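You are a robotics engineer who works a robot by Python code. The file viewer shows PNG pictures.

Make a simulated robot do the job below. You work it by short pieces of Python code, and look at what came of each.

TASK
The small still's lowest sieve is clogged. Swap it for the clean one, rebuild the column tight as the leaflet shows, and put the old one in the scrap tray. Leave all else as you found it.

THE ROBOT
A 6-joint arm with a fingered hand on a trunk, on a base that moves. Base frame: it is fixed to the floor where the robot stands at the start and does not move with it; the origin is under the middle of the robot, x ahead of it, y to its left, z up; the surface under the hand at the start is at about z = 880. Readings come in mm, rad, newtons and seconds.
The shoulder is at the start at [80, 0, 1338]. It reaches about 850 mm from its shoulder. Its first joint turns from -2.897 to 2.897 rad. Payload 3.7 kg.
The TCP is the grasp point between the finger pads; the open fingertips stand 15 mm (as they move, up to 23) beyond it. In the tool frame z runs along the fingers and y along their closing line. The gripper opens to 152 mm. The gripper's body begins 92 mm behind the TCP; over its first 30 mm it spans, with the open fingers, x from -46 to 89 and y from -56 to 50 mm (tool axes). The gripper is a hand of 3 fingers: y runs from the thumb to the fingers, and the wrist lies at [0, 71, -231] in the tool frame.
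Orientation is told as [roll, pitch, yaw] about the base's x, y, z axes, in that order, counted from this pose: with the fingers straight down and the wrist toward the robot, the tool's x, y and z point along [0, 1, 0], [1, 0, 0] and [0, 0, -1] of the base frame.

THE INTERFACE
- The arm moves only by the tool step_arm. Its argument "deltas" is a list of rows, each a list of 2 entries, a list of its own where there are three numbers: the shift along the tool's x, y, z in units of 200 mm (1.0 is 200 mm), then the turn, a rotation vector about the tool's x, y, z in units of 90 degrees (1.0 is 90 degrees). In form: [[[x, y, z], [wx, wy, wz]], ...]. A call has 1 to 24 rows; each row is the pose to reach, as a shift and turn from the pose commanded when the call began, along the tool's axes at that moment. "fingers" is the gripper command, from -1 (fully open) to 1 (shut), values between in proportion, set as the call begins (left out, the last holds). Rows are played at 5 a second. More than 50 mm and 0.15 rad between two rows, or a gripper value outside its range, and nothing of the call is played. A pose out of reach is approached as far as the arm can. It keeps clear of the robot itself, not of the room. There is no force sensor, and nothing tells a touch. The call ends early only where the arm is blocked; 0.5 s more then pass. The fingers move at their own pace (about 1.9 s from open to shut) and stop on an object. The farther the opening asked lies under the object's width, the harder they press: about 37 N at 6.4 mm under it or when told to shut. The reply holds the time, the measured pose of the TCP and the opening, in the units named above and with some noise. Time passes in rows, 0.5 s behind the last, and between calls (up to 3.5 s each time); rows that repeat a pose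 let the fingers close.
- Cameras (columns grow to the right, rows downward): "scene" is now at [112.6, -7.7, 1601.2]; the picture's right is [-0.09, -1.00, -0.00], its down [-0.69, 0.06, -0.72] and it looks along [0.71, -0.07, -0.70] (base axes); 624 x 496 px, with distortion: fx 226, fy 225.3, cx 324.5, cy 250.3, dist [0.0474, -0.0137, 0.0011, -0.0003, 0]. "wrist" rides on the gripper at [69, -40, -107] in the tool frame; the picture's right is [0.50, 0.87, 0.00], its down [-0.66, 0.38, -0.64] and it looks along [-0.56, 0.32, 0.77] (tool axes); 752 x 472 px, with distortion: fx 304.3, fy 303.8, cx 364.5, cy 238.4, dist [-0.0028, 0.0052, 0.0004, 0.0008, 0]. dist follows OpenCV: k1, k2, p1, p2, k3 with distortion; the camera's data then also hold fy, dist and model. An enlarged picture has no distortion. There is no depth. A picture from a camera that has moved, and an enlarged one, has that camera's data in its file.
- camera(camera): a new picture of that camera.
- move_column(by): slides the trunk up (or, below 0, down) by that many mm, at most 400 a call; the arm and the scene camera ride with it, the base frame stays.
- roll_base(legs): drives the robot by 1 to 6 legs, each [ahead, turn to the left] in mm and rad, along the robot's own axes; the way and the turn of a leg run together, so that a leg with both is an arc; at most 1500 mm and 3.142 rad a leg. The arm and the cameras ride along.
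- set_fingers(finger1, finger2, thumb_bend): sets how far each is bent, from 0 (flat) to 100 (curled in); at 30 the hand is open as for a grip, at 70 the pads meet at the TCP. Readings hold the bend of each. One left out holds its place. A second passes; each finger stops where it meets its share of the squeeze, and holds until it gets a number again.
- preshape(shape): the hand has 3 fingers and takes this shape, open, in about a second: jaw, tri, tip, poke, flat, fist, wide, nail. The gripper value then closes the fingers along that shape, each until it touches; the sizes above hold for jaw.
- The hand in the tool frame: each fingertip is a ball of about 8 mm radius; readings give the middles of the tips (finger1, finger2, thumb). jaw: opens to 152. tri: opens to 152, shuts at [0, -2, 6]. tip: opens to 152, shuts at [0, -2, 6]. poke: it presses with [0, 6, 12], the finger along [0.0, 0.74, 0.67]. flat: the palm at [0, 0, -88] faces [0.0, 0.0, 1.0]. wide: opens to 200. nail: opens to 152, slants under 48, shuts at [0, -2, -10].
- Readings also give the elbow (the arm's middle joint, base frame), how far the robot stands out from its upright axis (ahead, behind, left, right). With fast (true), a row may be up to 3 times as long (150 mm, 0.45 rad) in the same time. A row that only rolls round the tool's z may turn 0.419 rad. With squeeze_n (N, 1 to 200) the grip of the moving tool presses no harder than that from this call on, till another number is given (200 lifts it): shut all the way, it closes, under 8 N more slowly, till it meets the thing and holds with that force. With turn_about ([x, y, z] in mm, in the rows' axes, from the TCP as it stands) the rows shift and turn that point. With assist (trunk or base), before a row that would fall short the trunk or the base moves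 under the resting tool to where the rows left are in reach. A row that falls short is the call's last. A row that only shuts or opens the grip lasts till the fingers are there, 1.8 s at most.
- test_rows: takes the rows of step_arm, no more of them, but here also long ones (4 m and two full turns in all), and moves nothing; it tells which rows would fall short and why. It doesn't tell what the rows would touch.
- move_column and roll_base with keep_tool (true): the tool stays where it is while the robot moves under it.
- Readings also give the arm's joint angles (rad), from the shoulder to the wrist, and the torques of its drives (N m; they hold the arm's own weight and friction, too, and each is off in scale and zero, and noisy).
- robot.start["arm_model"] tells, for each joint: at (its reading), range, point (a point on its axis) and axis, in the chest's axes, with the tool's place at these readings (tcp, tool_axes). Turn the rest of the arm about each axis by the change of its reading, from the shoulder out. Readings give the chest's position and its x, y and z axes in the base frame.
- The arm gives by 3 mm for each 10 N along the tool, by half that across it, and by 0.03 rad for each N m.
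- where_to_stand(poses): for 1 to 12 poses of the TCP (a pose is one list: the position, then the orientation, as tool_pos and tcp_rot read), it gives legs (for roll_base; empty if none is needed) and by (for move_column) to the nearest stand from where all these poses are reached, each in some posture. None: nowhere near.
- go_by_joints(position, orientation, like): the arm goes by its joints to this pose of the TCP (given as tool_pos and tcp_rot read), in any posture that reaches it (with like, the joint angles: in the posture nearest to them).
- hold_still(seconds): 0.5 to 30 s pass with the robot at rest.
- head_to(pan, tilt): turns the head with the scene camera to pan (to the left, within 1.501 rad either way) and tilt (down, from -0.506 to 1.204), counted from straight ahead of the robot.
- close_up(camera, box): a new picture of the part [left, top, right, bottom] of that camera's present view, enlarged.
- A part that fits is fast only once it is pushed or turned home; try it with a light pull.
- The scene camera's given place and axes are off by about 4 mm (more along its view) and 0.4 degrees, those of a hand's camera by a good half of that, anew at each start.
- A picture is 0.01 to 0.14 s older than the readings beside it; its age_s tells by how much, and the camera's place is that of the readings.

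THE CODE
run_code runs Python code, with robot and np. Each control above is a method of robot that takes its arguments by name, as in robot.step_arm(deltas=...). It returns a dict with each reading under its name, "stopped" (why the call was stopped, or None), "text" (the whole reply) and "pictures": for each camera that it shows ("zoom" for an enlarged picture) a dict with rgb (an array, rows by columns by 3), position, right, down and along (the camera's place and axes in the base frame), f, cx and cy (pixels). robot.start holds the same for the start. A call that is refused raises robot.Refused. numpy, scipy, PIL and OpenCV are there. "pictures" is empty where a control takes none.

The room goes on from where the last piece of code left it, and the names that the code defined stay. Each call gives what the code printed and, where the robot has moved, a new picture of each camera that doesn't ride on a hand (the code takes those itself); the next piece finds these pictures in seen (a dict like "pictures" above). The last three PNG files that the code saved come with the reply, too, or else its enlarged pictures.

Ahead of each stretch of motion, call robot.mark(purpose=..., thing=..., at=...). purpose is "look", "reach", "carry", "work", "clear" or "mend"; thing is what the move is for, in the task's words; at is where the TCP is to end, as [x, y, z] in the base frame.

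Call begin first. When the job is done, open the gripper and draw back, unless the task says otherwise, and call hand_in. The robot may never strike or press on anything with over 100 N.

Request:
begin()

```text
The code runs in /workdir/runs/start0.
t: 0.0
tool_pos: [490.7, -344.0, 987.0]
tcp_rot: [-0.001, 0.0, -0.001]
finger_gap: 151.9
shape: jaw
bend: [30.0, 30.0, 30.0]
fingertips: [[73.4, 41.9, 6.2], [-72.9, 42.0, 5.7], [-0.3, -83.8, 5.8]]
joint angles: [0.62, 1.353, 0.0, 0.04, -0.415, -1.962, -0.667]
joint torques: [0.14, 20.41, 0.64, 4.18, -0.32, -0.54, 0.38]
elbow: [359.1, -197.6, 1297.8]
trunk travel left (down, up): [-698.0, 142.0]
robot x, y, heading: [-2.3, -1.5, -0.0]
stands out: [624.0, 268.0, 304.0, 429.0]
chest position: [0.2, 0.2, 1337.2]
chest axes: [[1.0, 0.0, 0.0], [0.0, 1.0, 0.0001], [0.0, -0.0001, 1.0]]
head pan, tilt: [-0.091, 0.771]
at 0 s; pictures: scene
```

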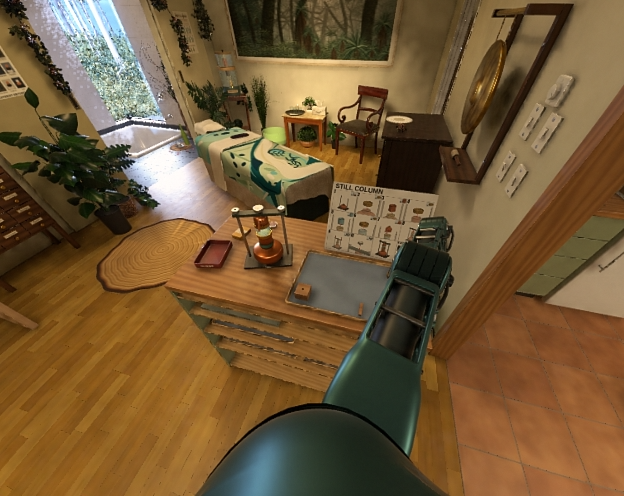

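```python
print(robot.start.keys())
print(robot.start['arm_model'])
from PIL import Image
def save(p,name):
    Image.fromarray(p['rgb']).save(name)
r=robot.close_up(camera='scene',box=[320,175,450,270]); save(r['pictures']['zoom'],'a.png'); print({k:v for k,v in r['pictures']['zoom'].items() if k!='rgb'}, r['pictures']['zoom']['rgb'].shape)
r=robot.close_up(camera='scene',box=[190,190,310,285]); save(r['pictures']['zoom'],'b.png')
r=robot.close_up(camera='scene',box=[275,235,400,335]); save(r['pictures']['zoom'],'c.png')
```

```text
dict_keys(['stopped', 'text', 't', 'tool_pos', 'tcp_rot', 'finger_gap', 'shape', 'bend', 'fingertips', 'joint angles', 'joint torques', 'elbow', 'trunk travel left (down, up)', 'robot x, y, heading', 'stands out', 'chest position', 'chest axes', 'head pan, tilt', 'pictures', 'arm_model'])
{'at': [0.61924, 1.3535, 0.0, 0.03997, -0.41539, -1.96123, -0.66619], 'range': [[-2.86234, 2.86234], [-1.15192, 2.16421], [0.0, 0.0], [0.03491, 2.56563], [-2.86234, 2.86234], [-2.00713, 0.95993], [-3.00197, 3.00197]], 'point': [[79.9, 0.2, 98.3], [79.9, 0.2, 0.1], [161.4, -57.9, -22.0], [357.5, -197.7, -39.3], [419.6, -241.9, -88.6], [562.2, -343.6, -119.9], [517.2, -343.6, -173.5]], 'axis': [[0.0, -0.0001, -1.0], [-0.5805, -0.8143, 0.0001], [0.0, 0.0, 0.0], [-0.5805, -0.8143, 0.0001], [0.8015, -0.5714, -0.1763], [-0.4732, -0.7863, 0.3973], [-0.6432, 0.0002, -0.7657]], 'slides': [False, False, False, False, False, False, False], 'tcp': [491.4, -343.6, -350.5], 'tool_axes': [[0.0, 1.0, 0.0003], [1.0, 0.0, -0.0006], [-0.0006, 0.0003, -1.0]]}
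{'position': array([ 112.6,   -7.7, 1601.2]), 'right': array([-9.080e-02, -9.959e-01, -1.000e-04]), 'down': array([-0.6945,  0.0634, -0.7167]), 'along': array([ 0.7137, -0.065 , -0.6974]), 'f': 1098.0, 'cx': 21.9, 'cy': 383.1, 'age_s': 0.099} (497, 624, 3)
at 0 s; pictures: a.png, b.png, c.png
```

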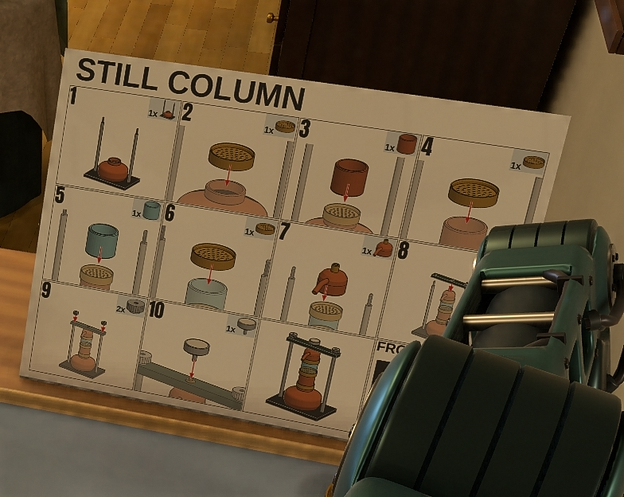

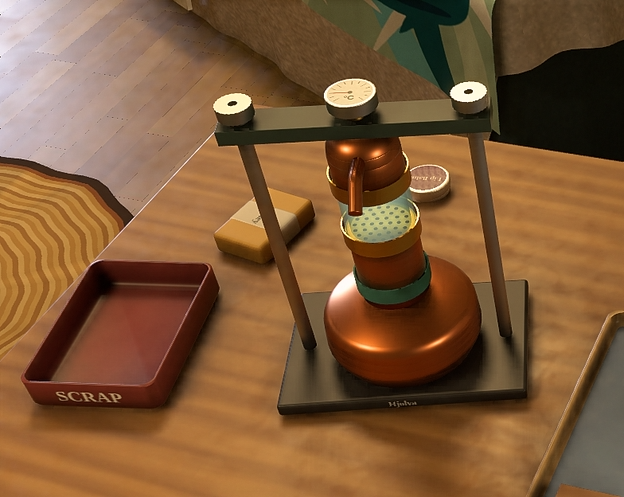

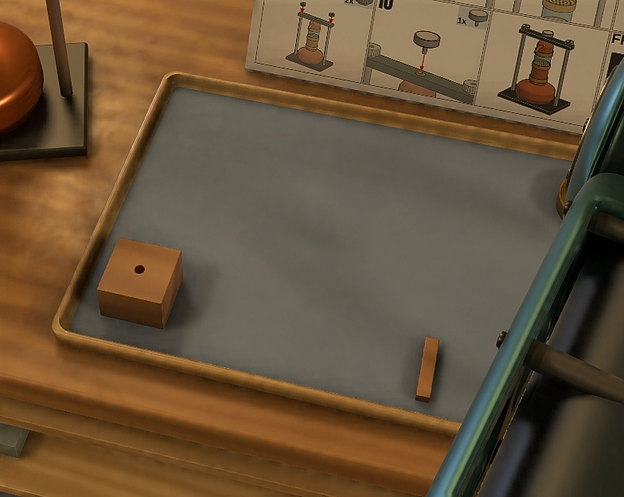

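```python
r=robot.close_up(camera='scene',box=[328,188,388,236]); save(r['pictures']['zoom'],'a.png')
r=robot.close_up(camera='scene',box=[360,198,440,262]); save(r['pictures']['zoom'],'b.png')
r=robot.camera(camera='wrist'); save(r['pictures']['wrist'],'c.png'); print({k:v for k,v in r['pictures']['wrist'].items() if k!='rgb'})
```

```text
{'position': array([ 451.8, -273.9, 1094.6]), 'right': array([ 0.866 ,  0.4999, -0.0015]), 'down': array([ 0.3832, -0.6621,  0.644 ]), 'along': array([ 0.3209, -0.5583, -0.765 ]), 'f': 304.3, 'cx': 364.5, 'cy': 238.4, 'fy': 303.8, 'dist': array([-0.0028,  0.0052,  0.0004,  0.0008,  0.    ]), 'model': 'radial', 'age_s': 0.084}
at 0 s; pictures: a.png, b.png, c.png
```

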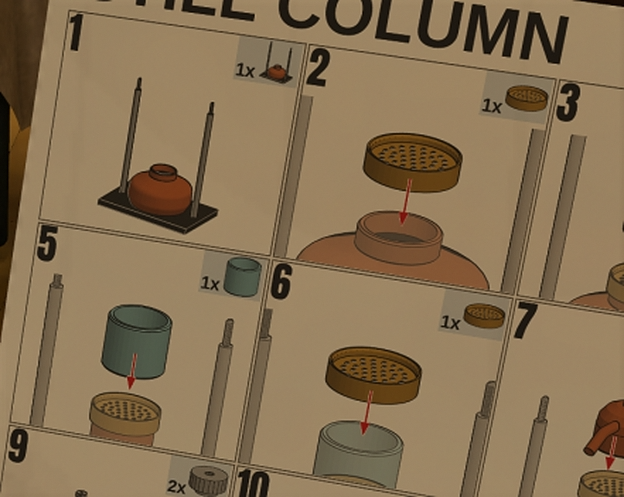

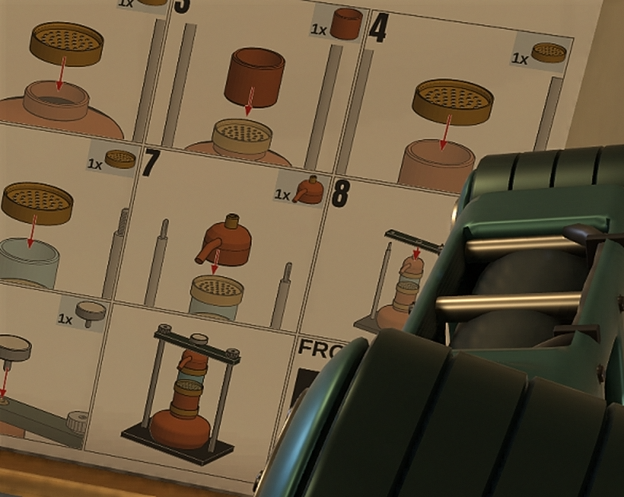

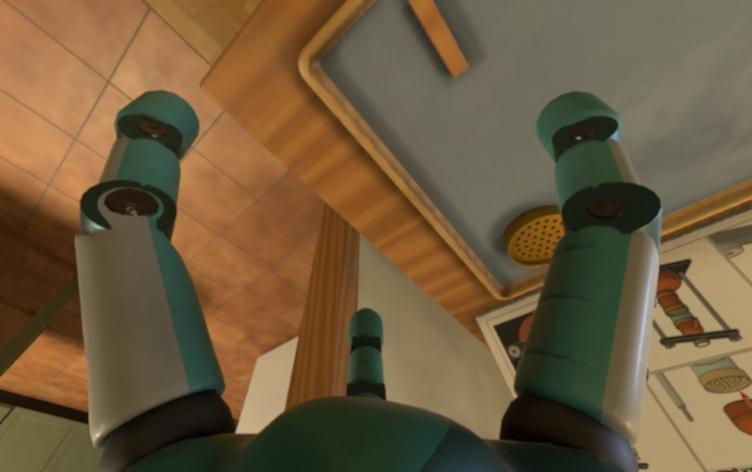

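```python
import pickle, cv2
P={}
def zoom(cam,box,name):
    r=robot.close_up(camera=cam,box=box); p=r['pictures']['zoom']; P[name]=p; save(p,name+'.png'); return p
def ray(p,u,v):
    if 'dist' in p and p['dist'] is not None:
        K=np.array([[p['f'],0,p['cx']],[0,p.get('fy',p['f']),p['cy']],[0,0,1]])
        x,y=cv2.undistortPoints(np.array([[[u,v]]],float),K,np.array(p['dist']))[0,0]
    else:
        x=(u-p['cx'])/p['f']; y=(v-p['cy'])/p.get('fy',p['f'])
    d=x*np.array(p['right'])+y*np.array(p['down'])+np.array(p['along'])
    return np.array(p['position']),d/np.linalg.norm(d)
def onz(p,u,v,z):
    o,d=ray(p,u,v); return o+d*(z-o[2])/d[2]
def proj(p,X):
    X=np.atleast_2d(X)-np.array(p['position'])
    c=np.stack([X@p['right'],X@p['down'],X@p['along']],1)
    if 'dist' in p and p['dist'] is not None:
        K=np.array([[p['f'],0,p['cx']],[0,p.get('fy',p['f']),p['cy']],[0,0,1]])
        return cv2.projectPoints(c.astype(float),np.zeros(3),np.zeros(3),K,np.array(p['dist']))[0][:,0]
    return np.stack([p['f']*c[:,0]/c[:,2]+p['cx'],p.get('fy',p['f'])*c[:,1]/c[:,2]+p['cy']],1)
def tri(*obs):
    A=np.zeros((3,3));b=np.zeros(3);R=[]
    for p,u,v in obs:
        o,d=ray(p,u,v);M=np.eye(3)-np.outer(d,d);A+=M;b+=M@o;R.append((o,M))
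    X=np.linalg.solve(A,b); return X,[round(float(np.linalg.norm(M@(X-o))),2) for o,M in R]
np.set_printoptions(precision=3,suppress=True,linewidth=160)
P['w0']=r['pictures']['wrist']
p=zoom('scene',[224,198,294,248],'s0_top');print(p['f'],p['cx'],p['cy'])
p=zoom('scene',[232,222,302,275],'s0_bot');print(p['f'],p['cx'],p['cy'])
p=zoom('scene',[242,202,282,250],'s0_mid');print(p['f'],p['cx'],p['cy'])
```

```text
2037.1 897.8 494.3
2034.7 826.5 264.5
2340.4 955.6 500.0
at 0 s; pictures: s0_top.png, s0_bot.png, s0_mid.png
```

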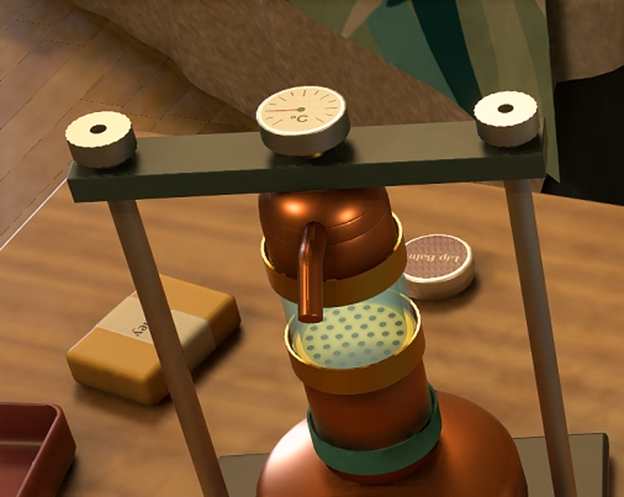

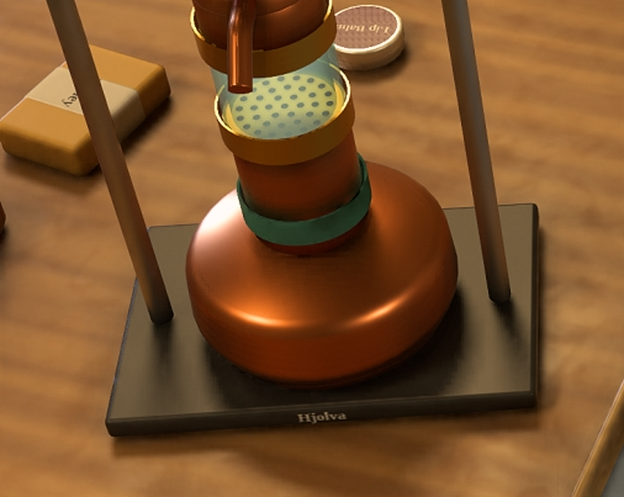

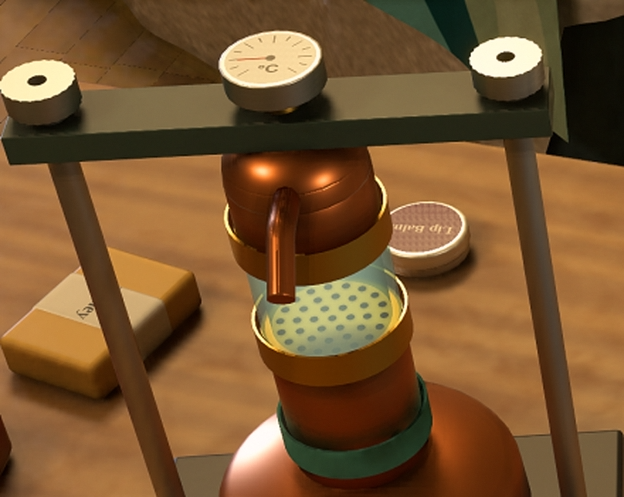

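```python
p=P['s0_bot']
for n,uv,z in [('FLb',(111,436),880),('FRb',(534,406),880),('FLt',(106,421),890),('FRt',(536,391),890),('BRt',(535,204),890),('BLt',(150,227),890),('rodL',(162,317),890),('rodR',(499,296),890)]:
    print(n,onz(p,*uv,z))
p=P['s0_top']
for z in range(1060,1130,10):
    print(z,[onz(p,*uv,z)[:2] for uv in [(97,129),(506,108),(301,109)]])
S=robot.start['pictures']['scene']
p=zoom('scene',[188,232,240,275],'s0_scrap')
p=zoom('scene',[283,272,333,312],'s0_block')
p=zoom('scene',[335,285,385,325],'s0_stick')
```

```text
FLb [766.53  268.828 880.   ]
FRb [767.423  71.999 880.   ]
FLt [767.04  268.779 890.   ]
FRt [767.764  70.067 890.   ]
BRt [898.787  72.03  890.   ]
BLt [899.198 267.722 890.   ]
rodL [833.312 252.476 890.   ]
rodR [832.919  88.949 890.   ]
1060 [array([944.071, 292.115]), array([944.311, 102.686]), array([952.279, 199.193])]
1070 [array([928.707, 286.575]), array([928.943, 100.647]), array([936.763, 195.37 ])]
1080 [array([913.344, 281.036]), array([913.575,  98.607]), array([921.248, 191.547])]
1090 [array([897.98 , 275.496]), array([898.207,  96.567]), array([905.733, 187.724])]
1100 [array([882.617, 269.956]), array([882.839,  94.528]), array([890.218, 183.901])]
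1110 [array([867.253, 264.416]), array([867.471,  92.488]), array([874.703, 180.078])]
1120 [array([851.89 , 258.876]), array([852.103,  90.448]), array([859.188, 176.256])]
at 0 s; pictures: s0_scrap.png, s0_block.png, s0_stick.png
```

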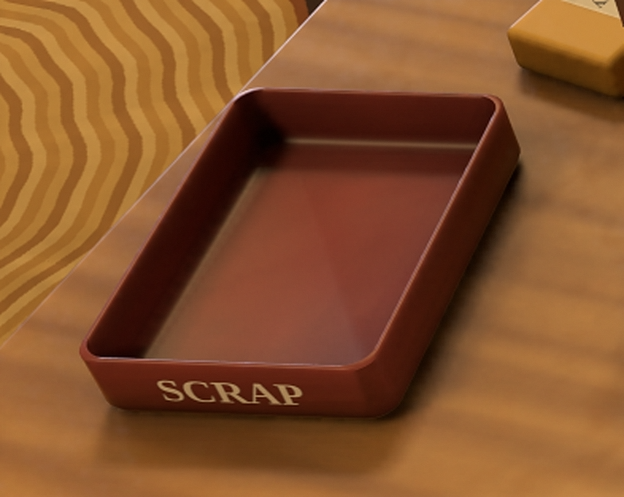

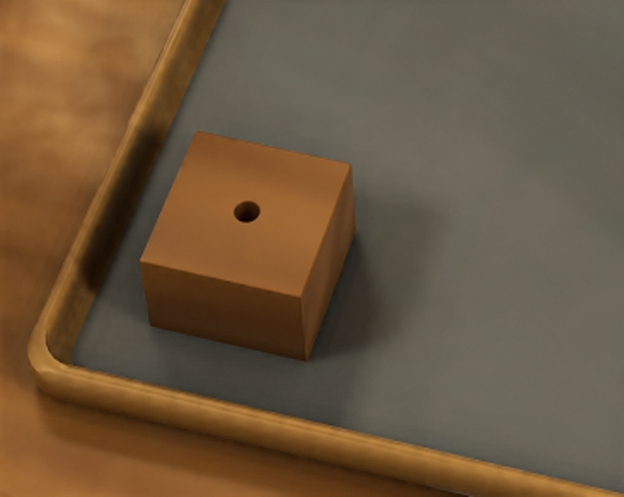

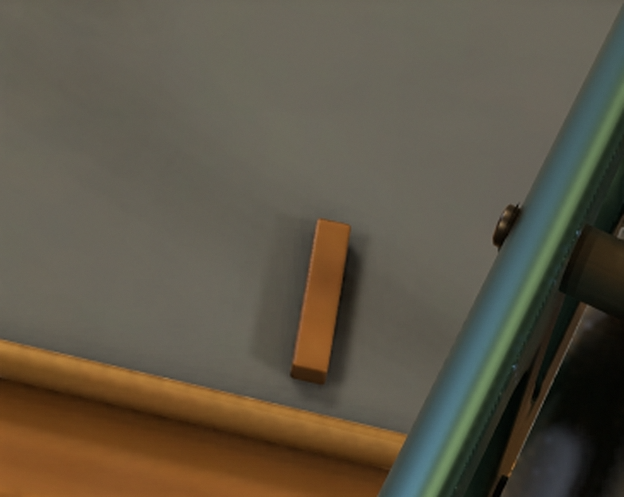

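```python
S=robot.start['pictures']['scene']; P['s0']=S
for n,uv,z in [('table FL',(165,287),880),('table front mid',(358,333),880),('table BL',(231,216),880),('matFL',(286,301),890),('matBL',(308,250),890),('leafBL',(324,250),880),('leafTL',(334,183),1000),('floor FL',(231,365),0),('floor',(320,392),0)]:
    print(n,onz(S,*uv,z))
W=P['w0']
for n,uv,z in [('table FR corner',(203,88),880),('matFR',(300,65),890),('matBR',(505,298),890),('sieve',(540,235),890),('stick end',(458,75),890),('leaf BR',(478,318),880)]:
    print(n,onz(W,*uv,z))
p=P['s0_block']
for uv in [(151,324),(307,360),(355,228)]: print('block bot',onz(p,*uv,883))
for z in (915,920,925):
  print(z,[onz(p,*uv,z)[:2] for uv in [(141,262),(302,295),(352,164),(198,131),(247,211)]])
p=P['s0_stick']
for uv in [(291,377),(324,383)]: print('stick bot',onz(p,*uv,883))
for uv in [(293,365),(327,371),(351,224),(317,219)]: print('stick top',onz(p,*uv,893))
p=P['s0_scrap']
for uv in [(80,355),(372,368),(503,95),(243,88)]: print('scrap top',onz(p,*uv,910))
for uv in [(110,408),(395,418)]: print('scrap bot',onz(p,*uv,880))
p=zoom('scene',[150,200,460,400],'s0_table')
p=zoom('wrist',[440,170,640,370],'w0_sieve')
```

```text
table FL [704.683 555.238 880.   ]
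table front mid [ 449.341 -149.52   880.   ]
table BL [1160.62   401.156  880.   ]
matFL [588.051  90.215 890.   ]
matBL [849.147   0.063 890.   ]
leafBL [852.834 -72.816 880.   ]
leafTL [1251.295 -163.745 1000.   ]
floor FL [725.279 555.285   0.   ]
floor [514.905 -16.771   0.   ]
table FR corner [ 386.504 -372.097  880.   ]
matFR [ 436.963 -325.575  890.   ]
matBR [ 706.306 -420.265  890.   ]
sieve [ 667.608 -343.442  890.   ]
stick end [ 521.821 -282.826  890.   ]
leaf BR [ 719.244 -469.952  880.   ]
block bot [602.418  58.241 883.   ]
block bot [585.518  11.969 883.   ]
block bot [631.869  -4.632 883.   ]
915 [array([602.351,  58.264]), array([586.566,  11.712]), array([632.253,  -5.032]), array([648.983,  41.161]), array([617.788,  26.933])]
920 [array([598.782,  57.784]), array([583.112,  11.57 ]), array([628.466,  -5.052]), array([645.075,  40.805]), array([614.107,  26.681])]
925 [array([595.214,  57.303]), array([579.659,  11.429]), array([624.68 ,  -5.071]), array([641.167,  40.449]), array([610.426,  26.429])]
stick bot [ 510.79  -162.764  883.   ]
stick bot [ 508.1   -171.652  883.   ]
stick top [ 508.853 -161.891  893.   ]
stick top [ 506.16  -170.961  893.   ]
stick top [ 552.234 -187.682  893.   ]
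stick top [ 554.792 -178.18   893.   ]
scrap top [795.392 468.504 910.   ]
scrap top [779.452 362.981 910.   ]
scrap top [924.528 346.017 910.   ]
scrap top [938.183 449.671 910.   ]
scrap bot [796.82  469.886 880.   ]
scrap bot [782.359 364.862 880.   ]
at 0 s; pictures: s0_table.png, w0_sieve.png
```

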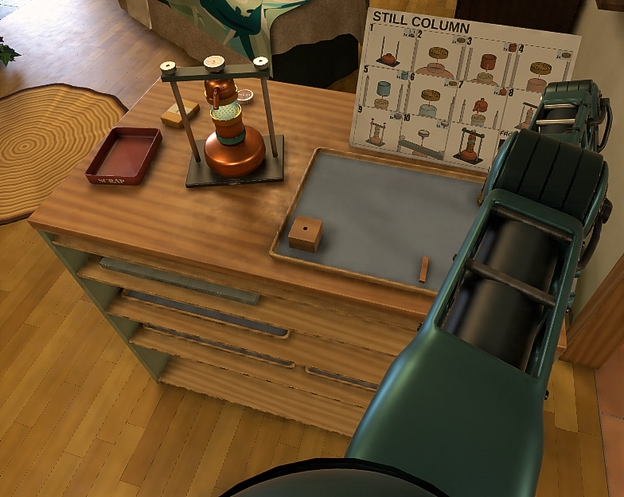

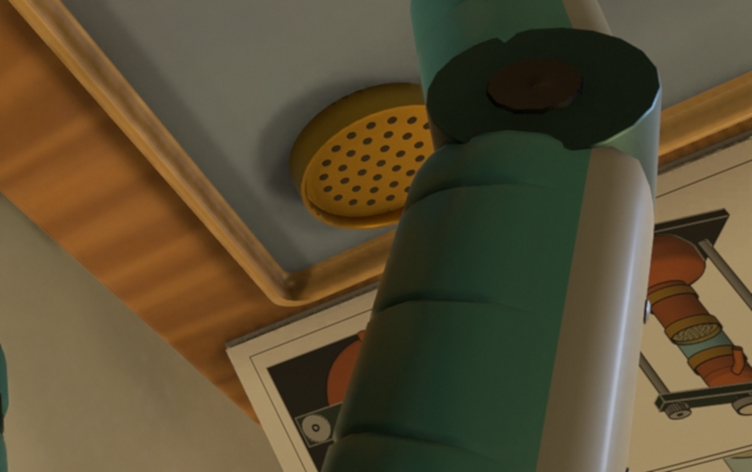

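```python
from scipy.spatial.transform import Rotation as Rot
from scipy.optimize import least_squares
AM=robot.start['arm_model']
q_at=np.array(AM['at']); QR=np.array(AM['range']); PT=np.array(AM['point']); AX=np.array(AM['axis'])
T0p=np.array(AM['tcp']); T0R=np.array(AM['tool_axes']).T
R0=np.array([[0,1,0],[1,0,0],[0,0,-1]],float).T
def rotm(a,t):
    a=a/np.linalg.norm(a);K=np.array([[0,-a[2],a[1]],[a[2],0,-a[0]],[-a[1],a[0],0]]);return np.eye(3)+np.sin(t)*K+(1-np.cos(t))*K@K
JI=[0,1,3,4,5,6]
def fk(q,pts=False):
    R=np.eye(3);t=np.zeros(3);out=[];ax=[]
    for i in JI:
        out.append(R@PT[i]+t);ax.append(R@AX[i])
        Ri=rotm(AX[i],q[i]-q_at[i]);ti=PT[i]-Ri@PT[i]
        t=R@ti+t;R=R@Ri
    if pts: return R@T0p+t,R@T0R,np.array(out),np.array(ax)
    return R@T0p+t,R@T0R
def rpy2R(rpy): return Rot.from_euler('xyz',rpy).as_matrix()@R0
def R2rpy(R): return Rot.from_matrix(R@R0.T).as_euler('xyz')
def ik(p,R,q0,it=40):
    q=np.array(q0,float)
    for k in range(it):
        pp,RR,o,a=fk(q,True)
        e=np.r_[(p-pp)/300,Rot.from_matrix(R@RR.T).as_rotvec()]
        if np.linalg.norm(e)<1e-4: break
        J=np.vstack([np.cross(a,pp-o).T/300,a.T])
        dq=J.T@np.linalg.solve(J@J.T+1e-4*np.eye(6),e)
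        m=np.abs(dq).max()
        if m>0.3:dq*=0.3/m
        q[JI]+=dq
        q[3]=max(q[3],0.0)
    return q,np.linalg.norm(e)
def margin(q): return np.minimum(q-QR[:,0],QR[:,1]-q)[JI]
def tochest(p,R,st):
    x,y,h,z=st; Rz=rotm(np.array([0,0,1.]),-h)
    return Rz@(np.array(p,float)-[x,y,z]),Rz@R
pp,RR,o,a=fk(q_at,True);print(o,a)
q=q_at.copy();q[:]=0
print(fk(q,True))
for yaw in (0,1.57,3.14,-1.57):
    r=robot.where_to_stand(poses=[[833,170,985,0,0,yaw],[833,252,1125,0,0,yaw],[833,89,1125,0,0,yaw]])
    print(yaw,r['text'])
r=robot.where_to_stand(poses=[[833,170,985,0,0,3.14],[833,252,1125,0,0,3.14],[668,-343,900,0,0,2.3],[860,407,910,0,0,-2.8]]);print(r['text'])
```

```text
[[  79.9    0.2   98.3]
 [  79.9    0.2    0.1]
 [ 357.5 -197.7  -39.3]
 [ 419.6 -241.9  -88.6]
 [ 562.2 -343.6 -119.9]
 [ 517.2 -343.6 -173.5]] [[ 0.    -0.    -1.   ]
 [-0.581 -0.814  0.   ]
 [-0.581 -0.814  0.   ]
 [ 0.801 -0.571 -0.176]
 [-0.473 -0.786  0.397]
 [-0.643  0.    -0.766]]
(array([ 173.982,    0.046, -825.058]), array([[ 0.   ,  0.766,  0.643],
       [ 1.   ,  0.   , -0.   ],
       [-0.   ,  0.643, -0.766]]), array([[  79.9  ,    0.2  ,   98.3  ],
       [  79.894,    0.198,    0.1  ],
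       [ 114.9  ,    0.156, -341.299],
       [  79.814,    0.21 , -425.022],
       [  79.872,    0.132, -602.947],
       [  79.894,    0.123, -672.932]]), array([[ 0., -0., -1.],
       [-0., -1.,  0.],
       [-0., -1.,  0.],
       [ 0., -0., -1.],
       [-0., -1.,  0.],
       [-0., -0., -1.]]))
0 legs: None
by: None
1.57 legs: [[0.0, 0.951], [645.2, 0.0], [0.0, -1.213]]
by: 100.0
3.14 legs: [[0.0, 0.895], [480.2, 0.0], [0.0, -0.895]]
by: 100.0
-1.57 legs: None
by: None
legs: None
by: None
at 0 s; pictures: scene
```

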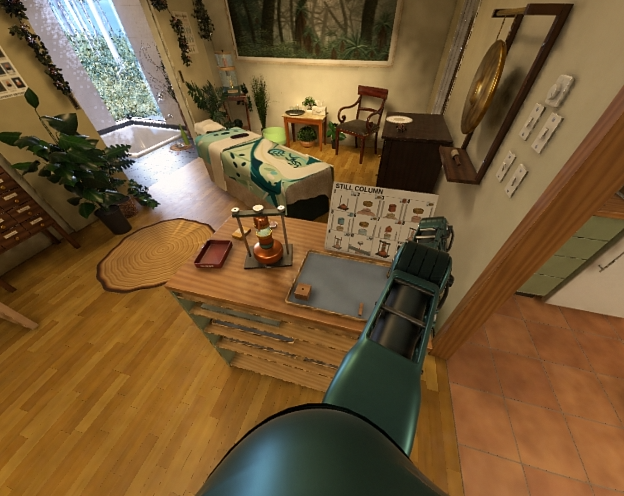

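```python
HD=-0.331
nrm=np.array([np.cos(HD),np.sin(HD)]);lat=np.array([-np.sin(HD),np.cos(HD)])
def NL(n,l): return n*nrm+l*lat
def ik_an(p,R):
    # analytic: returns list of solutions (chest frame)
    a7=R@np.array([0,-np.sin(np.radians(40)),np.cos(np.radians(40))])
    w=p+R@W_T
    d=w-np.array([79.9,0.2,0.1])
    q1=-np.arctan2(d[1],d[0]); rr=np.hypot(d[0],d[1]); D=np.linalg.norm(d)
    L1=np.hypot(35,341.4);L2=np.hypot(35,261.65);a1=np.arctan2(35,341.4);a2=np.arctan2(35,261.65)
    c=(D*D-L1*L1-L2*L2)/(2*L1*L2)
    if abs(c)>1: return []
    e=np.arccos(c); q4=e+a1+a2
    th=np.arctan2(rr,-d[2]); q2=th-np.arctan2(L2*np.sin(e),L1+L2*np.cos(e))-a1
    Rf=rotm(np.array([0,0,-1.]),q1)@rotm(np.array([0,-1.,0]),q2+q4)
    M=Rf.T@R@RZ0.T
    # M=Rz(-q5)Ry(-q6)Rz(-q7)
    sols=[]
    for s in (1,-1):
        b=s*np.arccos(np.clip(M[2,2],-1,1))
        A=np.arctan2(M[1,2]*s,M[0,2]*s);C=np.arctan2(M[2,1]*s,-M[2,0]*s)
        sols.append(np.array([q1,q2,0,q4,-A,-b,-C]))
    return sols
_p,RZ0,_o,_a=fk(np.zeros(7),True); W_T=RZ0.T@(_o[4]-_p);print(W_T)
print(ik_an(T0p,T0R),q_at)
def best(p,R,st):
    pc,Rc=tochest(p,R,st); b=None
    for q in ik_an(pc,Rc):
        m=margin(q).min()
        if b is None or m>b[0]: b=(m,q)
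    return b
def yawmap(p,st,rp=(0,0)):
    s=''
    for yd in range(0,360,10):
        b=best(p,rpy2R([rp[0],rp[1],np.radians(yd)]),st)
        s+= '.' if b is None else ('x' if b[0]<0.03 else '#')
    return s
pts={'nutL':[833,252,1120],'nutR':[833,89,1120],'thermo':[833,170,1170],'sieve0':[833,170,980],'clean':[668,-343,890],'scrap':[860,407,900],'block':[617,27,990],'bar':[515,-225,900]}
for n,l in ((170,250),(170,330),(170,430)):
  for z in (1400,1479):
    st=(*NL(n,l),HD,z);print(n,l,z,np.round(st,2))
    for k,p in pts.items(): print('  %-7s'%k,yawmap(p,st))
```

```text
[   0.054   70.658 -230.645]
[array([ 0.619,  1.184,  0.   ,  0.43 , -0.466, -2.161, -0.773]), array([0.619, 1.184, 0.   , 0.43 , 2.676, 2.161, 2.369])] [ 0.619  1.353  0.     0.04  -0.415 -1.961 -0.666]
170 250 1400 [ 242.02  181.18   -0.33 1400.  ]
  nutL    xxxxxxxxxxxxx#####xxx######xxxxxxxxx
  nutR    xxxxxxxxxxx#####xxx######xxxxxxxxxxx
  thermo  xxxxxxxxxxxxxx###xxx####xxxxxxxxxxxx
  sieve0  ....xxxx##########xx#########xxxx...
  clean   ............##......................
  scrap   .................###xx###...........
  block   xxxxxxxxxx#####xx#####xxxxxxxxxxxxxx
  bar     xx#########xx##########xxxxxxxxxxxxx
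170 250 1479 [ 242.02  181.18   -0.33 1479.  ]
  nutL    ...xxxxxxxx########xx########xxxxxxx
  nutR    xxxxxxxxx########xx########xxxxxxxxx
  thermo  xxxxxxxxxxx######xxx######xxxxxxxxxx
  sieve0  ........##########x###########......
  clean   ....................................
  scrap   ....................................
  block   xxxxxxxx#######xx########xxxxxxxxxxx
  bar     ############x################...####
170 330 1400 [ 268.02  256.84   -0.33 1400.  ]
  nutL    xxxxxxxxxxxxx####xxx####xxxxxxxxxxxx
  nutR    xxxxxxxxxx######xx#####xxxxxxxxxxxxx
  thermo  xxxxxxxxxxxxxxx#xxx##xxxxxxxxxxxxxxx
  sieve0  xxxxxxxx#########xx########xxxxxxxxx
  clean   ....................................
  scrap   ............########x########.......
  block   xxxxxxxx######xx#####xxxxxxxxxxxxxxx
  bar     ###########x##############.......###
170 330 1479 [ 268.02  256.84   -0.33 1479.  ]
  nutL    xxxxxxxxxxx#######xx#######xxxxxxxxx
  nutR    xxxxxxxx########xx#######xxxxxxxxxxx
  thermo  xxxxxxxxxxx######xx#####xxxxxxxxxxxx
  sieve0  ....#############xx############.....
  clean   ....................................
  scrap   ................####x####...........
  block   xxxxxx########xx########xxxxxxxxxxxx
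  bar     ..#########x#########...............
170 430 1400 [ 300.52  351.41   -0.33 1400.  ]
  nutL    xxxxxxxxxxxxxx##xxx###xxxxxxxxxxxxxx
  nutR    xxxxxxxxx#####xxx#####xxxxxxxxxxxxxx
  thermo  xxxxxxxxxxxxxxxxxxxxxxxxxxxxxxxxxxxx
  sieve0  xxxxxxx#########xx########xxxxxxxxxx
  clean   ....................................
  scrap   ......#############x#############...
  block   xxxxxx######xx######xxxxxxxxxxxxxxxx
  bar     ....######xx######..................
170 430 1479 [ 300.52  351.41   -0.33 1479.  ]
  nutL    xxxxxxxxxx######xxx######xxxxxxxxxxx
  nutR    xxxxxxx########xx#######xxxxxxxxxxxx
  thermo  xxxxxxxxxx#####xxx#####xxxxxxxxxxxxx
  sieve0  ..##############x###############....
  clean   ....................................
  scrap   ..........#########x#########.......
  block   xxxx#########x#########xxxxxxxxxxxxx
  bar     ....................................
at 0 s; pictures: none, as the robot has not moved
```

```python
robot.mark(purpose='look',thing='floor between the base and the cabinet',at=[490.7,-344,987])
r=robot.head_to(pan=1.0,tilt=1.2)
print(r['text']); P['floor']=r['pictures']['scene']
```

```text
t: 1.7
tool_pos: [490.7, -344.0, 987.0]
tcp_rot: [-0.001, 0.0, -0.001]
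finger_gap: 151.9
shape: jaw
bend: [30.0, 30.0, 30.0]
fingertips: [[73.4, 41.9, 6.2], [-72.9, 42.0, 5.7], [-0.3, -83.8, 5.8]]
joint angles: [0.62, 1.353, 0.0, 0.04, -0.415, -1.962, -0.667]
joint torques: [0.73, 20.1, 1.57, 4.43, -0.38, -0.5, 0.37]
elbow: [359.1, -197.6, 1297.8]
trunk travel left (down, up): [-698.0, 142.0]
robot x, y, heading: [-2.3, -1.5, -0.0]
stands out: [624.0, 268.0, 304.0, 429.0]
chest position: [0.2, 0.2, 1337.2]
chest axes: [[1.0, 0.0, -0.0001], [0.0, 1.0, 0.0001], [0.0001, -0.0001, 1.0]]
head pan, tilt: [0.998, 1.199]
Traceback (most recent call last):
  File "code8", line 3, in <module>
    print(r['text']); P['floor']=r['pictures']['scene']
                                 ~~~~~~~~~~~~~^^^^^^^^^
KeyError: 'scene'
at 2 s; pictures: scene
```

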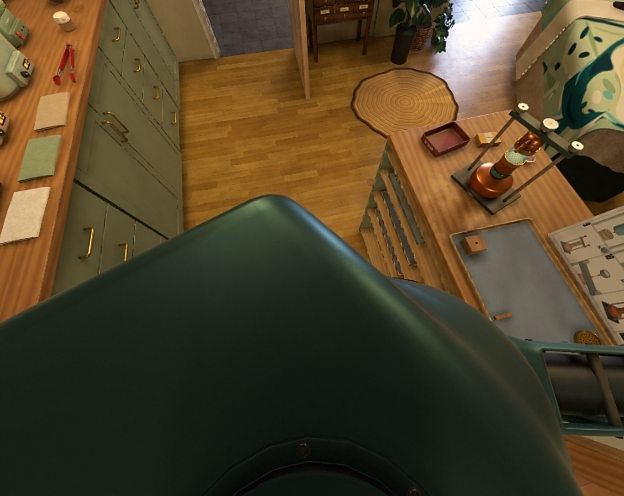

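```python
F=seen['scene'];P['floor']=F
print({k:v for k,v in F.items() if k!='rgb'})
for n,uv,z in [('cab foot',(183,230),0),('cab foot2',(180,62),0),('counter edge',(52,290),900),('counter edge2',(100,0),900),('tbl FL',(387,134),880),('tbl front',(470,300),880),('tbl foot',(360,232),0),('tbl foot2',(373,265),0),('chest corner',(275,195),1440)]:
    X=onz(F,*uv,z);print(n,X,X[:2]@nrm,X[:2]@lat)
def legs_end(legs,s=(0,0,0)):
    x,y,h=s
    for d,t in legs:
        if abs(t)<1e-6: x+=d*np.cos(h);y+=d*np.sin(h)
        else:
            x+=d/t*(np.sin(h+t)-np.sin(h));y+=-d/t*(np.cos(h+t)-np.cos(h))
        h+=t
    return np.array([x,y,h])
for n,l in [(800,0),(850,0),(900,0),(930,0),(900,100),(920,200),(850,250),(900,300),(930,400),(880,500),(950,150)]:
    X=NL(n,l)
    r=robot.where_to_stand(poses=[[X[0],X[1],1100,0,0,2.4]])
    if r['legs'] is not None:
        e=legs_end(r['legs']);print(n,l,r['legs'],r['by'],e,'n',round(e[:2]@nrm),'l',round(e[:2]@lat),'rel',round(e[2]-HD,2))
    else: print(n,l,None)
```

```text
{'position': array([  60.7,   47.2, 1571. ]), 'right': array([ 0.84 , -0.542, -0.   ]), 'down': array([-0.505, -0.783, -0.363]), 'along': array([ 0.197,  0.305, -0.932]), 'f': 226.0, 'cx': 324.5, 'cy': 250.3, 'fy': 225.3, 'dist': array([ 0.047, -0.014,  0.001, -0.   ,  0.   ]), 'model': 'radial', 'age_s': 0.07}
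cab foot [-420.654 1285.661   -0.   ] -815.6450375576874 1079.1646377685151
cab foot2 [ 273.72  3189.871    0.   ] -777.811186415923 3105.673645231292
counter edge [-521.639  589.399  900.   ] -684.8710393998439 387.8780219385425
counter edge2 [ -19.712 2107.633  900.   ] -703.5994685755753 1986.8202857934014
tbl FL [693.832 562.248 880.   ] 473.44448523464547 757.2157611038868
tbl front [484.027 -94.148 880.   ] 488.35014582515527 68.26626394753596
tbl foot [704.493 541.298   0.   ] 490.33605709164726 740.8678903585015
tbl foot2 [626.284 274.617   0.   ] 503.03997712841186 463.2459012882244
chest corner [  82.029  142.765 1440.   ] 31.1792931709645 161.67349031766994
800 0 [[0.0, -0.785], [212.1, 0.0], [0.0, 0.785]] 0.0 [ 150.037 -149.918    0.   ] n 191 l -93 rel 0.33
850 0 [[0.0, -0.785], [212.1, 0.0], [0.0, 0.785]] 0.0 [ 150.037 -149.918    0.   ] n 191 l -93 rel 0.33
900 0 [[0.0, -0.785], [212.1, 0.0], [0.0, 0.524]] 0.0 [ 150.037 -149.918   -0.261] n 191 l -93 rel 0.07
930 0 None
900 100 [[0.0, 0.321], [237.2, 0.0], [0.0, -0.321]] 0.0 [225.084  74.84    0.   ] n 189 l 144 rel 0.33
920 200 None
850 250 [[0.0, 0.321], [237.2, 0.0], [0.0, -0.321]] 0.0 [225.084  74.84    0.   ] n 189 l 144 rel 0.33
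900 300 [[0.0, 0.785], [424.3, 0.0], [0.0, -1.047]] 0.0 [300.145 299.906  -0.262] n 186 l 381 rel 0.07
930 400 None
880 500 [[0.0, 0.785], [424.3, 0.0], [0.0, -0.785]] 0.0 [300.145 299.906   0.   ] n 186 l 381 rel 0.33
950 150 None
at 2 s; pictures: scene
```

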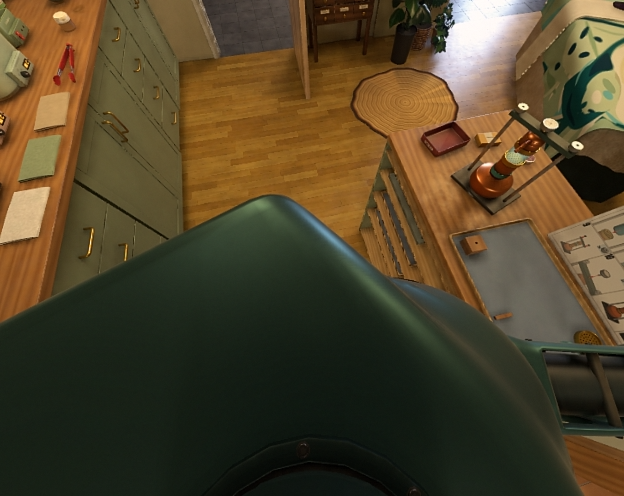

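```python
from scipy.spatial.transform import Slerp
ST={'last':r if 'tool_pos' in r else robot.start}
ST['last']=robot.start
def sync(r):
    ST['last']=r; ST['p']=np.array(r['tool_pos'],float); ST['R']=rpy2R(r['tcp_rot'])
sync(robot.start)
def Ry(deg,roll=0,pitch=0): return rpy2R([roll,pitch,np.radians(deg)])
def stand():
    r=ST['last'];c=r['chest position'];a=r['chest axes'][0]
    return (c[0],c[1],np.arctan2(a[1],a[0]),c[2])
def dense(wps,blend=25):
    # wps: list of (p,R); corner-rounded dense path from the commanded pose
    ps=[ST['p']]+[np.array(w[0],float) for w in wps]; Rs=[ST['R']]+[w[1] for w in wps]
    rot=Rot.from_matrix(np.array(Rs))
    L=[max(np.linalg.norm(ps[i+1]-ps[i]),(rot[i].inv()*rot[i+1]).magnitude()*330,1e-3) for i in range(len(wps))]
    s=np.r_[0,np.cumsum(L)]; sl=Slerp(s,rot)
    def pos(u): return np.array([np.interp(u,s,np.array(ps)[:,k]) for k in range(3)]).T
    u=np.linspace(0,s[-1],max(int(s[-1]),20)); Pp=pos(u)
    for i in range(1,len(wps)):
        b=min(blend,L[i-1]/2,L[i]/2)
        if b<1: continue
        m=np.abs(u-s[i])<b; t=((u[m]-s[i]+b)/(2*b))[:,None]
        Pp[m]=(1-t)**2*pos(s[i]-b)+2*t*(1-t)*ps[i]+t*t*pos(s[i]+b)
    return u,Pp,sl
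def plan(wps,v=45,v0=15,v1=12,blend=25,acc=14):
    u,Pp,sl=dense(wps,blend); Lt=u[-1]
    n=1
    def steps(n): return np.array([min(v,v0+acc*i,v1+acc*(n-1-i)) for i in range(n)],float)
    while steps(n).sum()<Lt-1e-6: n+=1
    us=np.minimum(np.cumsum(steps(n))*Lt/steps(n).sum(),Lt)
    return [(np.array([np.interp(x,u,Pp[:,k]) for k in range(3)]),sl(x).as_matrix()) for x in us]
def rows_of(poses):
    return [[list(map(float,ST['R'].T@(p-ST['p'])/200)),list(map(float,Rot.from_matrix(ST['R'].T@R).as_rotvec()/(np.pi/2)))] for p,R in poses]
def check(poses,st=None,verbose=False):
    st=st or stand();w=9
    for p,R in poses:
        pc,Rc=tochest(p,R,st);s=ik_an(pc,Rc)
        if not s: 
            w=-9
            if verbose: print(p,'out of reach')
            continue
        q=s[0];m=margin(q).min();w=min(w,m)
        if verbose: print(p,np.degrees(R2rpy(R)).round(0),q,round(m,2))
    return round(float(w),3)
def brief(r):
    print('t',r['t'],'stopped',r['stopped'],'pos',r['tool_pos'],'rot',np.degrees(r['tcp_rot']).round(2),'gap',r['finger_gap'],'bend',r['bend'],'\n  tips',r['fingertips'],'\n  q',r['joint angles'],'tq',r['joint torques'],'chest',r['chest position'])
def run(poses,quiet=False,**kw):
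    r=None
    while poses:
        k=len(poses) if len(poses)<=24 else min(24,(len(poses)+1)//2)
        part,poses=poses[:k],poses[k:]
        r=robot.step_arm(deltas=rows_of(part),**kw); ST['last']=r
        if r['stopped'] or np.linalg.norm(np.array(r['tool_pos'])-part[-1][0])>8:
            print('!!',r['text']); sync(r); return r
        ST['p'],ST['R']=part[-1][0].copy(),part[-1][1].copy()
    if not quiet: brief(r)
    return r
def go(wps,v=45,v0=15,v1=12,blend=25,acc=14,**kw):
    poses=plan(wps,v,v0,v1,blend,acc); m=check(poses)
    if m<0.0: print('model margin',m)
    return run(poses,**kw)
ps=plan([([505,-375,990],Ry(30)),([500,-360,1040],Ry(65)),([470,-300,1100],Ry(100))])
print(check(ps,verbose=True))
print(robot.test_rows(deltas=rows_of(ps))['text'])
for sh in [(299,162),(290,150),(280,160),(310,165),(285,130)]:
    st=(sh[0]-80,sh[1],0,1478);print(sh)
    for k in ('nutL','nutR','thermo','sieve0','block','bar','scrap'): print('  %-7s'%k,yawmap(pts[k],st))
    st=(sh[0]-80,sh[1],0,1330)
    for k in ('clean','scrap','sieve0'): print(' L%-7s'%k,yawmap(pts[k],st))
```

```text
[ 491.861 -346.517  987.244] [-0.  0.  2.] [ 0.619  1.183  0.     0.435 -0.489 -2.144 -0.818] -0.14
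[ 494.106 -351.383  987.714] [-0.  0.  7.] [ 0.616  1.197  0.     0.406 -0.524 -2.092 -0.89 ] -0.09
[ 497.434 -358.598  988.413] [-0.  0. 14.] [ 0.613  1.208  0.     0.381 -0.571 -2.02  -0.998] -0.01
[ 500.917 -366.149  989.143] [-0.  0. 21.] [ 0.611  1.208  0.     0.387 -0.615 -1.953 -1.114] 0.05
[ 504.062 -372.902  990.601] [-0.  0. 29.] [ 0.61   1.184  0.     0.446 -0.656 -1.907 -1.246] 0.1
[ 504.134 -372.402  998.658] [ 0.  0. 36.] [ 0.603  1.103  0.     0.656 -0.705 -1.932 -1.432] 0.08
[ 503.088 -369.265 1009.117] [ 0.  0. 43.] [ 0.595  1.043  0.     0.83  -0.738 -1.94  -1.605] 0.07
[ 502.042 -366.127 1019.576] [ 0.  0. 51.] [ 0.589  1.     0.     0.964 -0.752 -1.93  -1.762] 0.08
[ 500.996 -362.989 1030.035] [ 0.  0. 58.] [ 0.585  0.967  0.     1.079 -0.75  -1.912 -1.908] 0.09
[ 499.047 -358.225 1040.856] [ 0.  0. 65.] [ 0.581  0.936  0.     1.191 -0.736 -1.899 -2.051] 0.11
[ 493.428 -346.856 1053.144] [ 0.  0. 73.] [ 0.572  0.896  0.     1.334 -0.717 -1.911 -2.2  ] 0.1
[ 487.153 -334.305 1065.695] [ 0.  0. 80.] [ 0.564  0.863  0.     1.467 -0.688 -1.928 -2.342] 0.08
[ 480.877 -321.755 1078.245] [ 0.  0. 87.] [ 0.557  0.838  0.     1.584 -0.648 -1.95  -2.475] 0.06
[ 475.299 -310.598 1089.402] [ 0.  0. 94.] [ 0.552  0.824  0.     1.678 -0.606 -1.974 -2.585] 0.03
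[ 471.673 -303.347 1096.653] [ 0.  0. 98.] [ 0.55   0.817  0.     1.734 -0.574 -1.992 -2.652] 0.01
[ 470. -300. 1100.] [  0.   0. 100.] [ 0.549  0.815  0.     1.759 -0.559 -2.002 -2.683] 0.01
-0.137
every row is in reach
fingertips at the last pose, as now bent (base frame): [[392.0, -271.0, 1095.0], [535.0, -246.0, 1095.0], [485.0, -383.0, 1094.0]]
(299, 162)
  nutL    ......xxxx########xx#########xxxx...
  nutR    ....xxxx#########xx########xxxxx....
  thermo  ..xxxxxxxx#######xxx#######xxxxxxxx.
  sieve0  .........#########x#########........
  block   xxxxxxx########xx########xxxxxxxxxxx
  bar     ############x#############.........#
  scrap   ....................................
 Lclean   ..........##xx###...................
 Lscrap   ...............#####xx####..........
 Lsieve0  ....xxxxx#########xx########xxxxx...
(290, 150)
  nutL    .......#x##########xx#########xx....
  nutR    .....xxx#########xx#########xxx.....
  thermo  ....xxxxxx########xx#######xxxxxx...
  sieve0  ..........########x########.........
  block   xxxxxxxx########x########xxxxxxxxxxx
  bar     ############x##############.......##
  scrap   ....................................
 Lclean   .........####x###...................
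 Lscrap   .................###xx###...........
 Lsieve0  .....xxxx#########xx########xxxx....
(280, 160)
  nutL    ........##########xx###########.....
  nutR    ......###########xx###########......
  thermo  .....xxxxx#######xxx########xxxx....
  sieve0  ...........#######x########.........
  block   xxxxxxx########xx########xxxxxxxxxxx
  bar     ############x############...........
  scrap   ....................................
 Lclean   ...........##x#.....................
 Lscrap   .................###x###............
 Lsieve0  ......xx##########xx#########xx.....
(310, 165)
  nutL    ....xxxxxx########xx#########xxxxxx.
  nutR    ..xxxxxx#########xx########xxxxxx...
  thermo  xxxxxxxxxxx######xxx######xxxxxxxxxx
  sieve0  ........##########x##########.......
  block   xxxxxxx########xx########xxxxxxxxxxx
  bar     ############x#############........##
  scrap   ....................................
 Lclean   .........###xx###...................
 Lscrap   ..............######xx#####.........
 Lsieve0  xxxxxxxxxx#######xxx#######xxxxxxxxx
(285, 130)
  nutL    ........###########xx##########.....
  nutR    .....#xx#########xx##########xx.....
  thermo  .....xxxxx########xx########xxxx....
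  sieve0  ...........#######xx#######.........
  block   xxxxxxxx########xx########xxxxxxxxxx
  bar     ############x#######################
  scrap   ....................................
 Lclean   ........#####x#####.................
 Lscrap   ...................#xx#.............
 Lsieve0  ......xxx#########xx#########xxx....
at 2 s; pictures: scene
```

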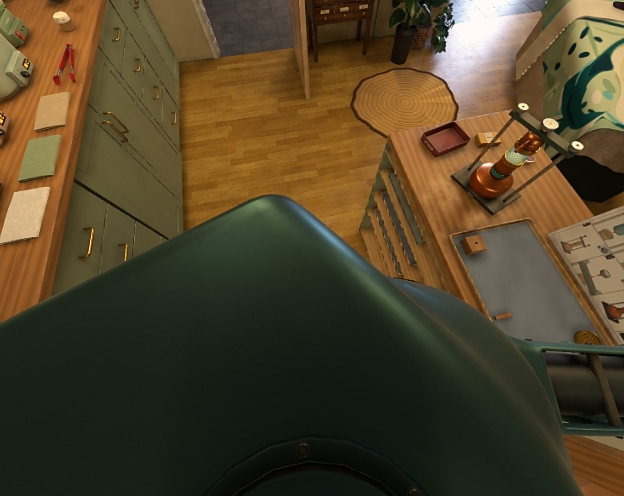

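```python
st=(0.2,0.2,0,1477)
tp=np.array([525,-290,1225.]);tR=Ry(108)
qg=ik_an(*tochest(tp,tR,st))[0];print(qg,margin(qg))
tips=np.array([[73,42,6],[-73,42,6],[0,-84,6.]])
for t in np.linspace(0,1,11):
    p,R=fk(q_at+(qg-q_at)*t);p=p+[0,0,1477];T=p+tips@R.T
    print(p,np.degrees(R2rpy(R)).round(0),'min l',(T[:,:2]@lat).min().round(),'min z',T[:,2].min().round())
for uv in [(447,358),(440,330),(449,300)]: print(onz(S,*uv,0)[:2]@nrm,onz(S,*uv,0)[:2]@lat)
print(legs_end([[0,0.87],[105,0],[165,-0.87]]))
```

```text
[ 0.486  0.858  0.     1.573 -0.486 -1.855 -2.648] [2.377 1.307 0.992 2.377 0.153 0.354]
[ 491.4 -343.6 1126.5] [0. 0. 0.] min l -221.0 min z 1120.0
[ 518.922 -338.787 1131.079] [ 2. -5. 10.] min l -195.0 min z 1118.0
[ 540.568 -332.155 1138.423] [ 3. -9. 20.] min l -190.0 min z 1119.0
[ 556.125 -324.39  1147.626] [  3. -13.  31.] min l -188.0 min z 1123.0
[ 565.676 -316.223 1157.911] [  2. -15.  43.] min l -185.0 min z 1130.0
[ 569.555 -308.364 1168.69 ] [  0. -16.  55.] min l -183.0 min z 1140.0
[ 568.289 -301.445 1179.602] [ -2. -15.  66.] min l -180.0 min z 1152.0
[ 562.519 -295.962 1190.519] [ -3. -13.  78.] min l -177.0 min z 1166.0
[ 552.929 -292.233 1201.532] [-3. -9. 88.] min l -175.0 min z 1182.0
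[ 540.168 -290.367 1212.913] [-2. -5. 98.] min l -173.0 min z 1200.0
[ 524.784 -290.258 1225.052] [  0.   0. 108.] min l -171.0 min z 1219.0
892.9251371695948 -626.3733975295424
1090.3194934295202 -606.2289750272405
1382.05639391406 -708.2534284293563
[212.666 147.615   0.   ]
at 2 s; pictures: none, as the robot has not moved
```

```python
robot.mark(purpose='reach',thing='thermometer of the still',at=[737,-142,1225])
r=robot.move_column(by=140); brief(r)
r=robot.go_by_joints(position=list(map(float,tp)),orientation=[0,0,float(np.radians(108))],like=list(map(float,qg))); brief(r); sync(r)
if not r['stopped'] and r['tool_pos'][2]>1200:
    r=robot.roll_base(legs=[[0,0.87],[105,0],[165,-0.87]]); print(r['text']); sync(r)
    r=robot.head_to(pan=-0.12,tilt=0.92); sync(r)
```

```text
t 3.9 stopped None pos [491.5, -344.0, 1127.0] rot [-0.06  0.   -0.06] gap 151.9 bend [30.0, 30.0, 30.0] 
  tips [[73.4, 41.9, 6.2], [-72.9, 42.0, 5.7], [-0.3, -83.8, 5.8]] 
  q [0.618, 1.356, 0.0, 0.035, -0.414, -1.96, -0.665] tq [0.59, 20.21, 1.51, 4.22, -0.38, -0.52, 0.33] chest [-0.4, -0.3, 1476.3]
t 6.9 stopped None pos [524.5, -290.1, 1224.3] rot [  0.     0.4  108.35] gap 151.9 bend [30.0, 30.0, 30.0] 
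  tips [[73.4, 41.9, 6.2], [-72.9, 42.0, 5.7], [-0.3, -83.8, 5.8]] 
  q [0.483, 0.848, 0.0, 1.581, -0.487, -1.847, -2.651] tq [0.93, 17.76, 0.8, 4.05, -0.32, 0.56, 0.33] chest [0.5, 0.0, 1479.1]
t: 12.7
tool_pos: [736.7, -138.9, 1225.9]
tcp_rot: [0.002, 0.001, 1.896]
finger_gap: 151.9
shape: jaw
bend: [30.0, 30.0, 30.0]
fingertips: [[73.4, 41.9, 6.2], [-72.9, 42.0, 5.7], [-0.3, -83.8, 5.8]]
joint angles: [0.483, 0.853, 0.0, 1.573, -0.487, -1.85, -2.648]
joint torques: [1.39, 17.39, 0.5, 4.77, -0.39, 0.63, 0.34]
elbow: [536.5, 19.1, 1281.6]
trunk travel left (down, up): [-840.0, 0.0]
robot x, y, heading: [211.3, 145.9, 0.011]
stands out: [594.0, 268.0, 304.0, 381.0]
chest position: [208.2, 145.4, 1479.9]
chest axes: [[1.0, 0.009, 0.0005], [-0.009, 1.0, -0.0007], [-0.0005, 0.0007, 1.0]]
head pan, tilt: [0.998, 1.199]
at 14 s; pictures: scene
```

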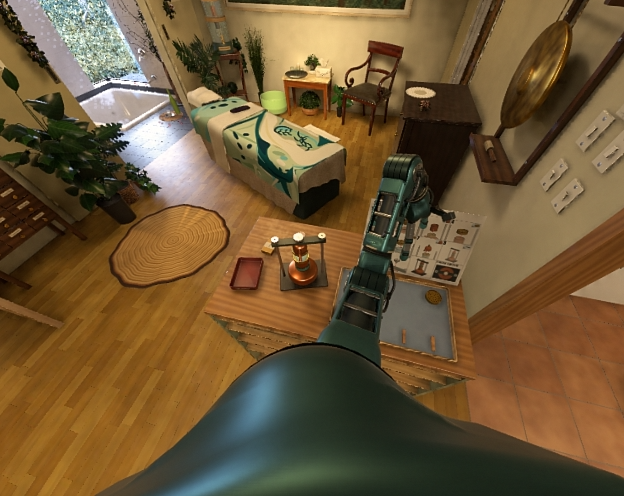

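```python
P['s1']=seen['scene']
p=zoom('scene',[268,228,332,296],'s1_still');print({k:v for k,v in p.items() if k!='rgb'})
p=zoom('scene',[408,240,472,290],'s1_leaf')
def wrist(name):
    r=robot.camera(camera='wrist');p=r['pictures']['wrist'];P[name]=p;save(p,name+'.png');return p
p=wrist('w1')
```

```text
{'position': array([ 313.7,  137.1, 1730.8]), 'right': array([-0.111, -0.994, -0.   ]), 'down': array([-0.791,  0.088, -0.606]), 'along': array([ 0.602, -0.067, -0.796]), 'f': 1648.7, 'cx': 490.1, 'cy': 162.8, 'age_s': 0.101}
at 14 s; pictures: s1_still.png, s1_leaf.png, w1.png
```

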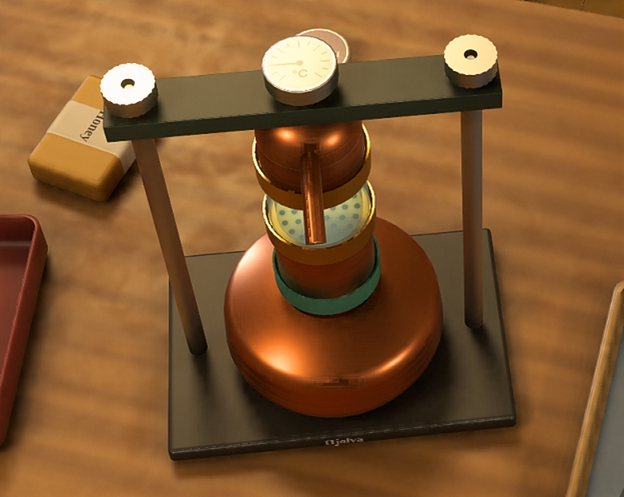

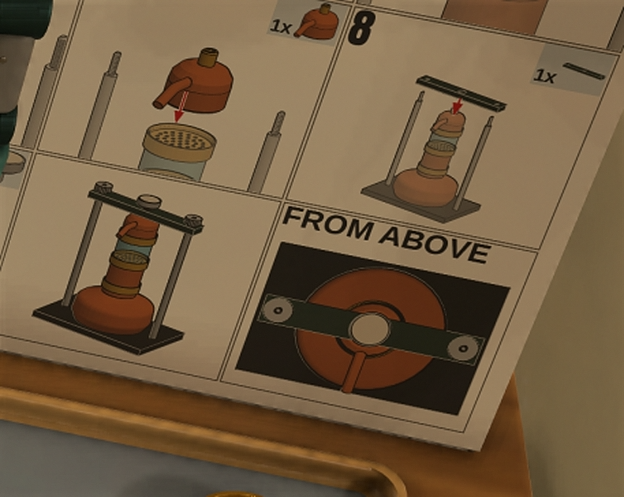

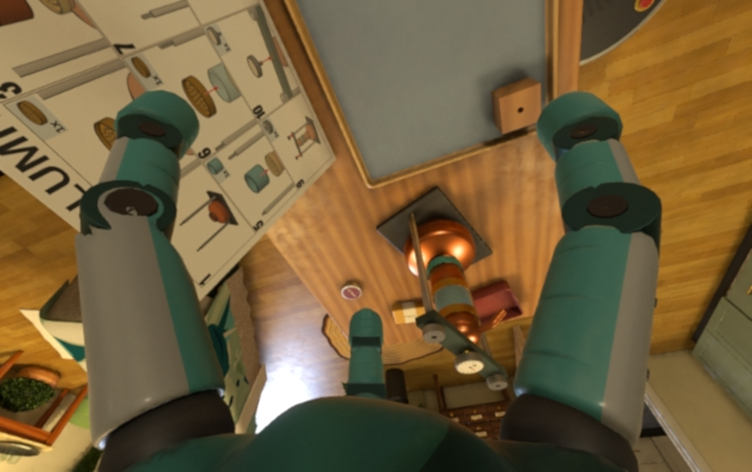

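```python
p=zoom('wrist',[390,290,550,400],'w1_top')
p=zoom('wrist',[365,175,545,345],'w1_still')
p=zoom('wrist',[470,65,570,145],'w1_block')
```

```text
at 14 s; pictures: w1_top.png, w1_still.png, w1_block.png
```

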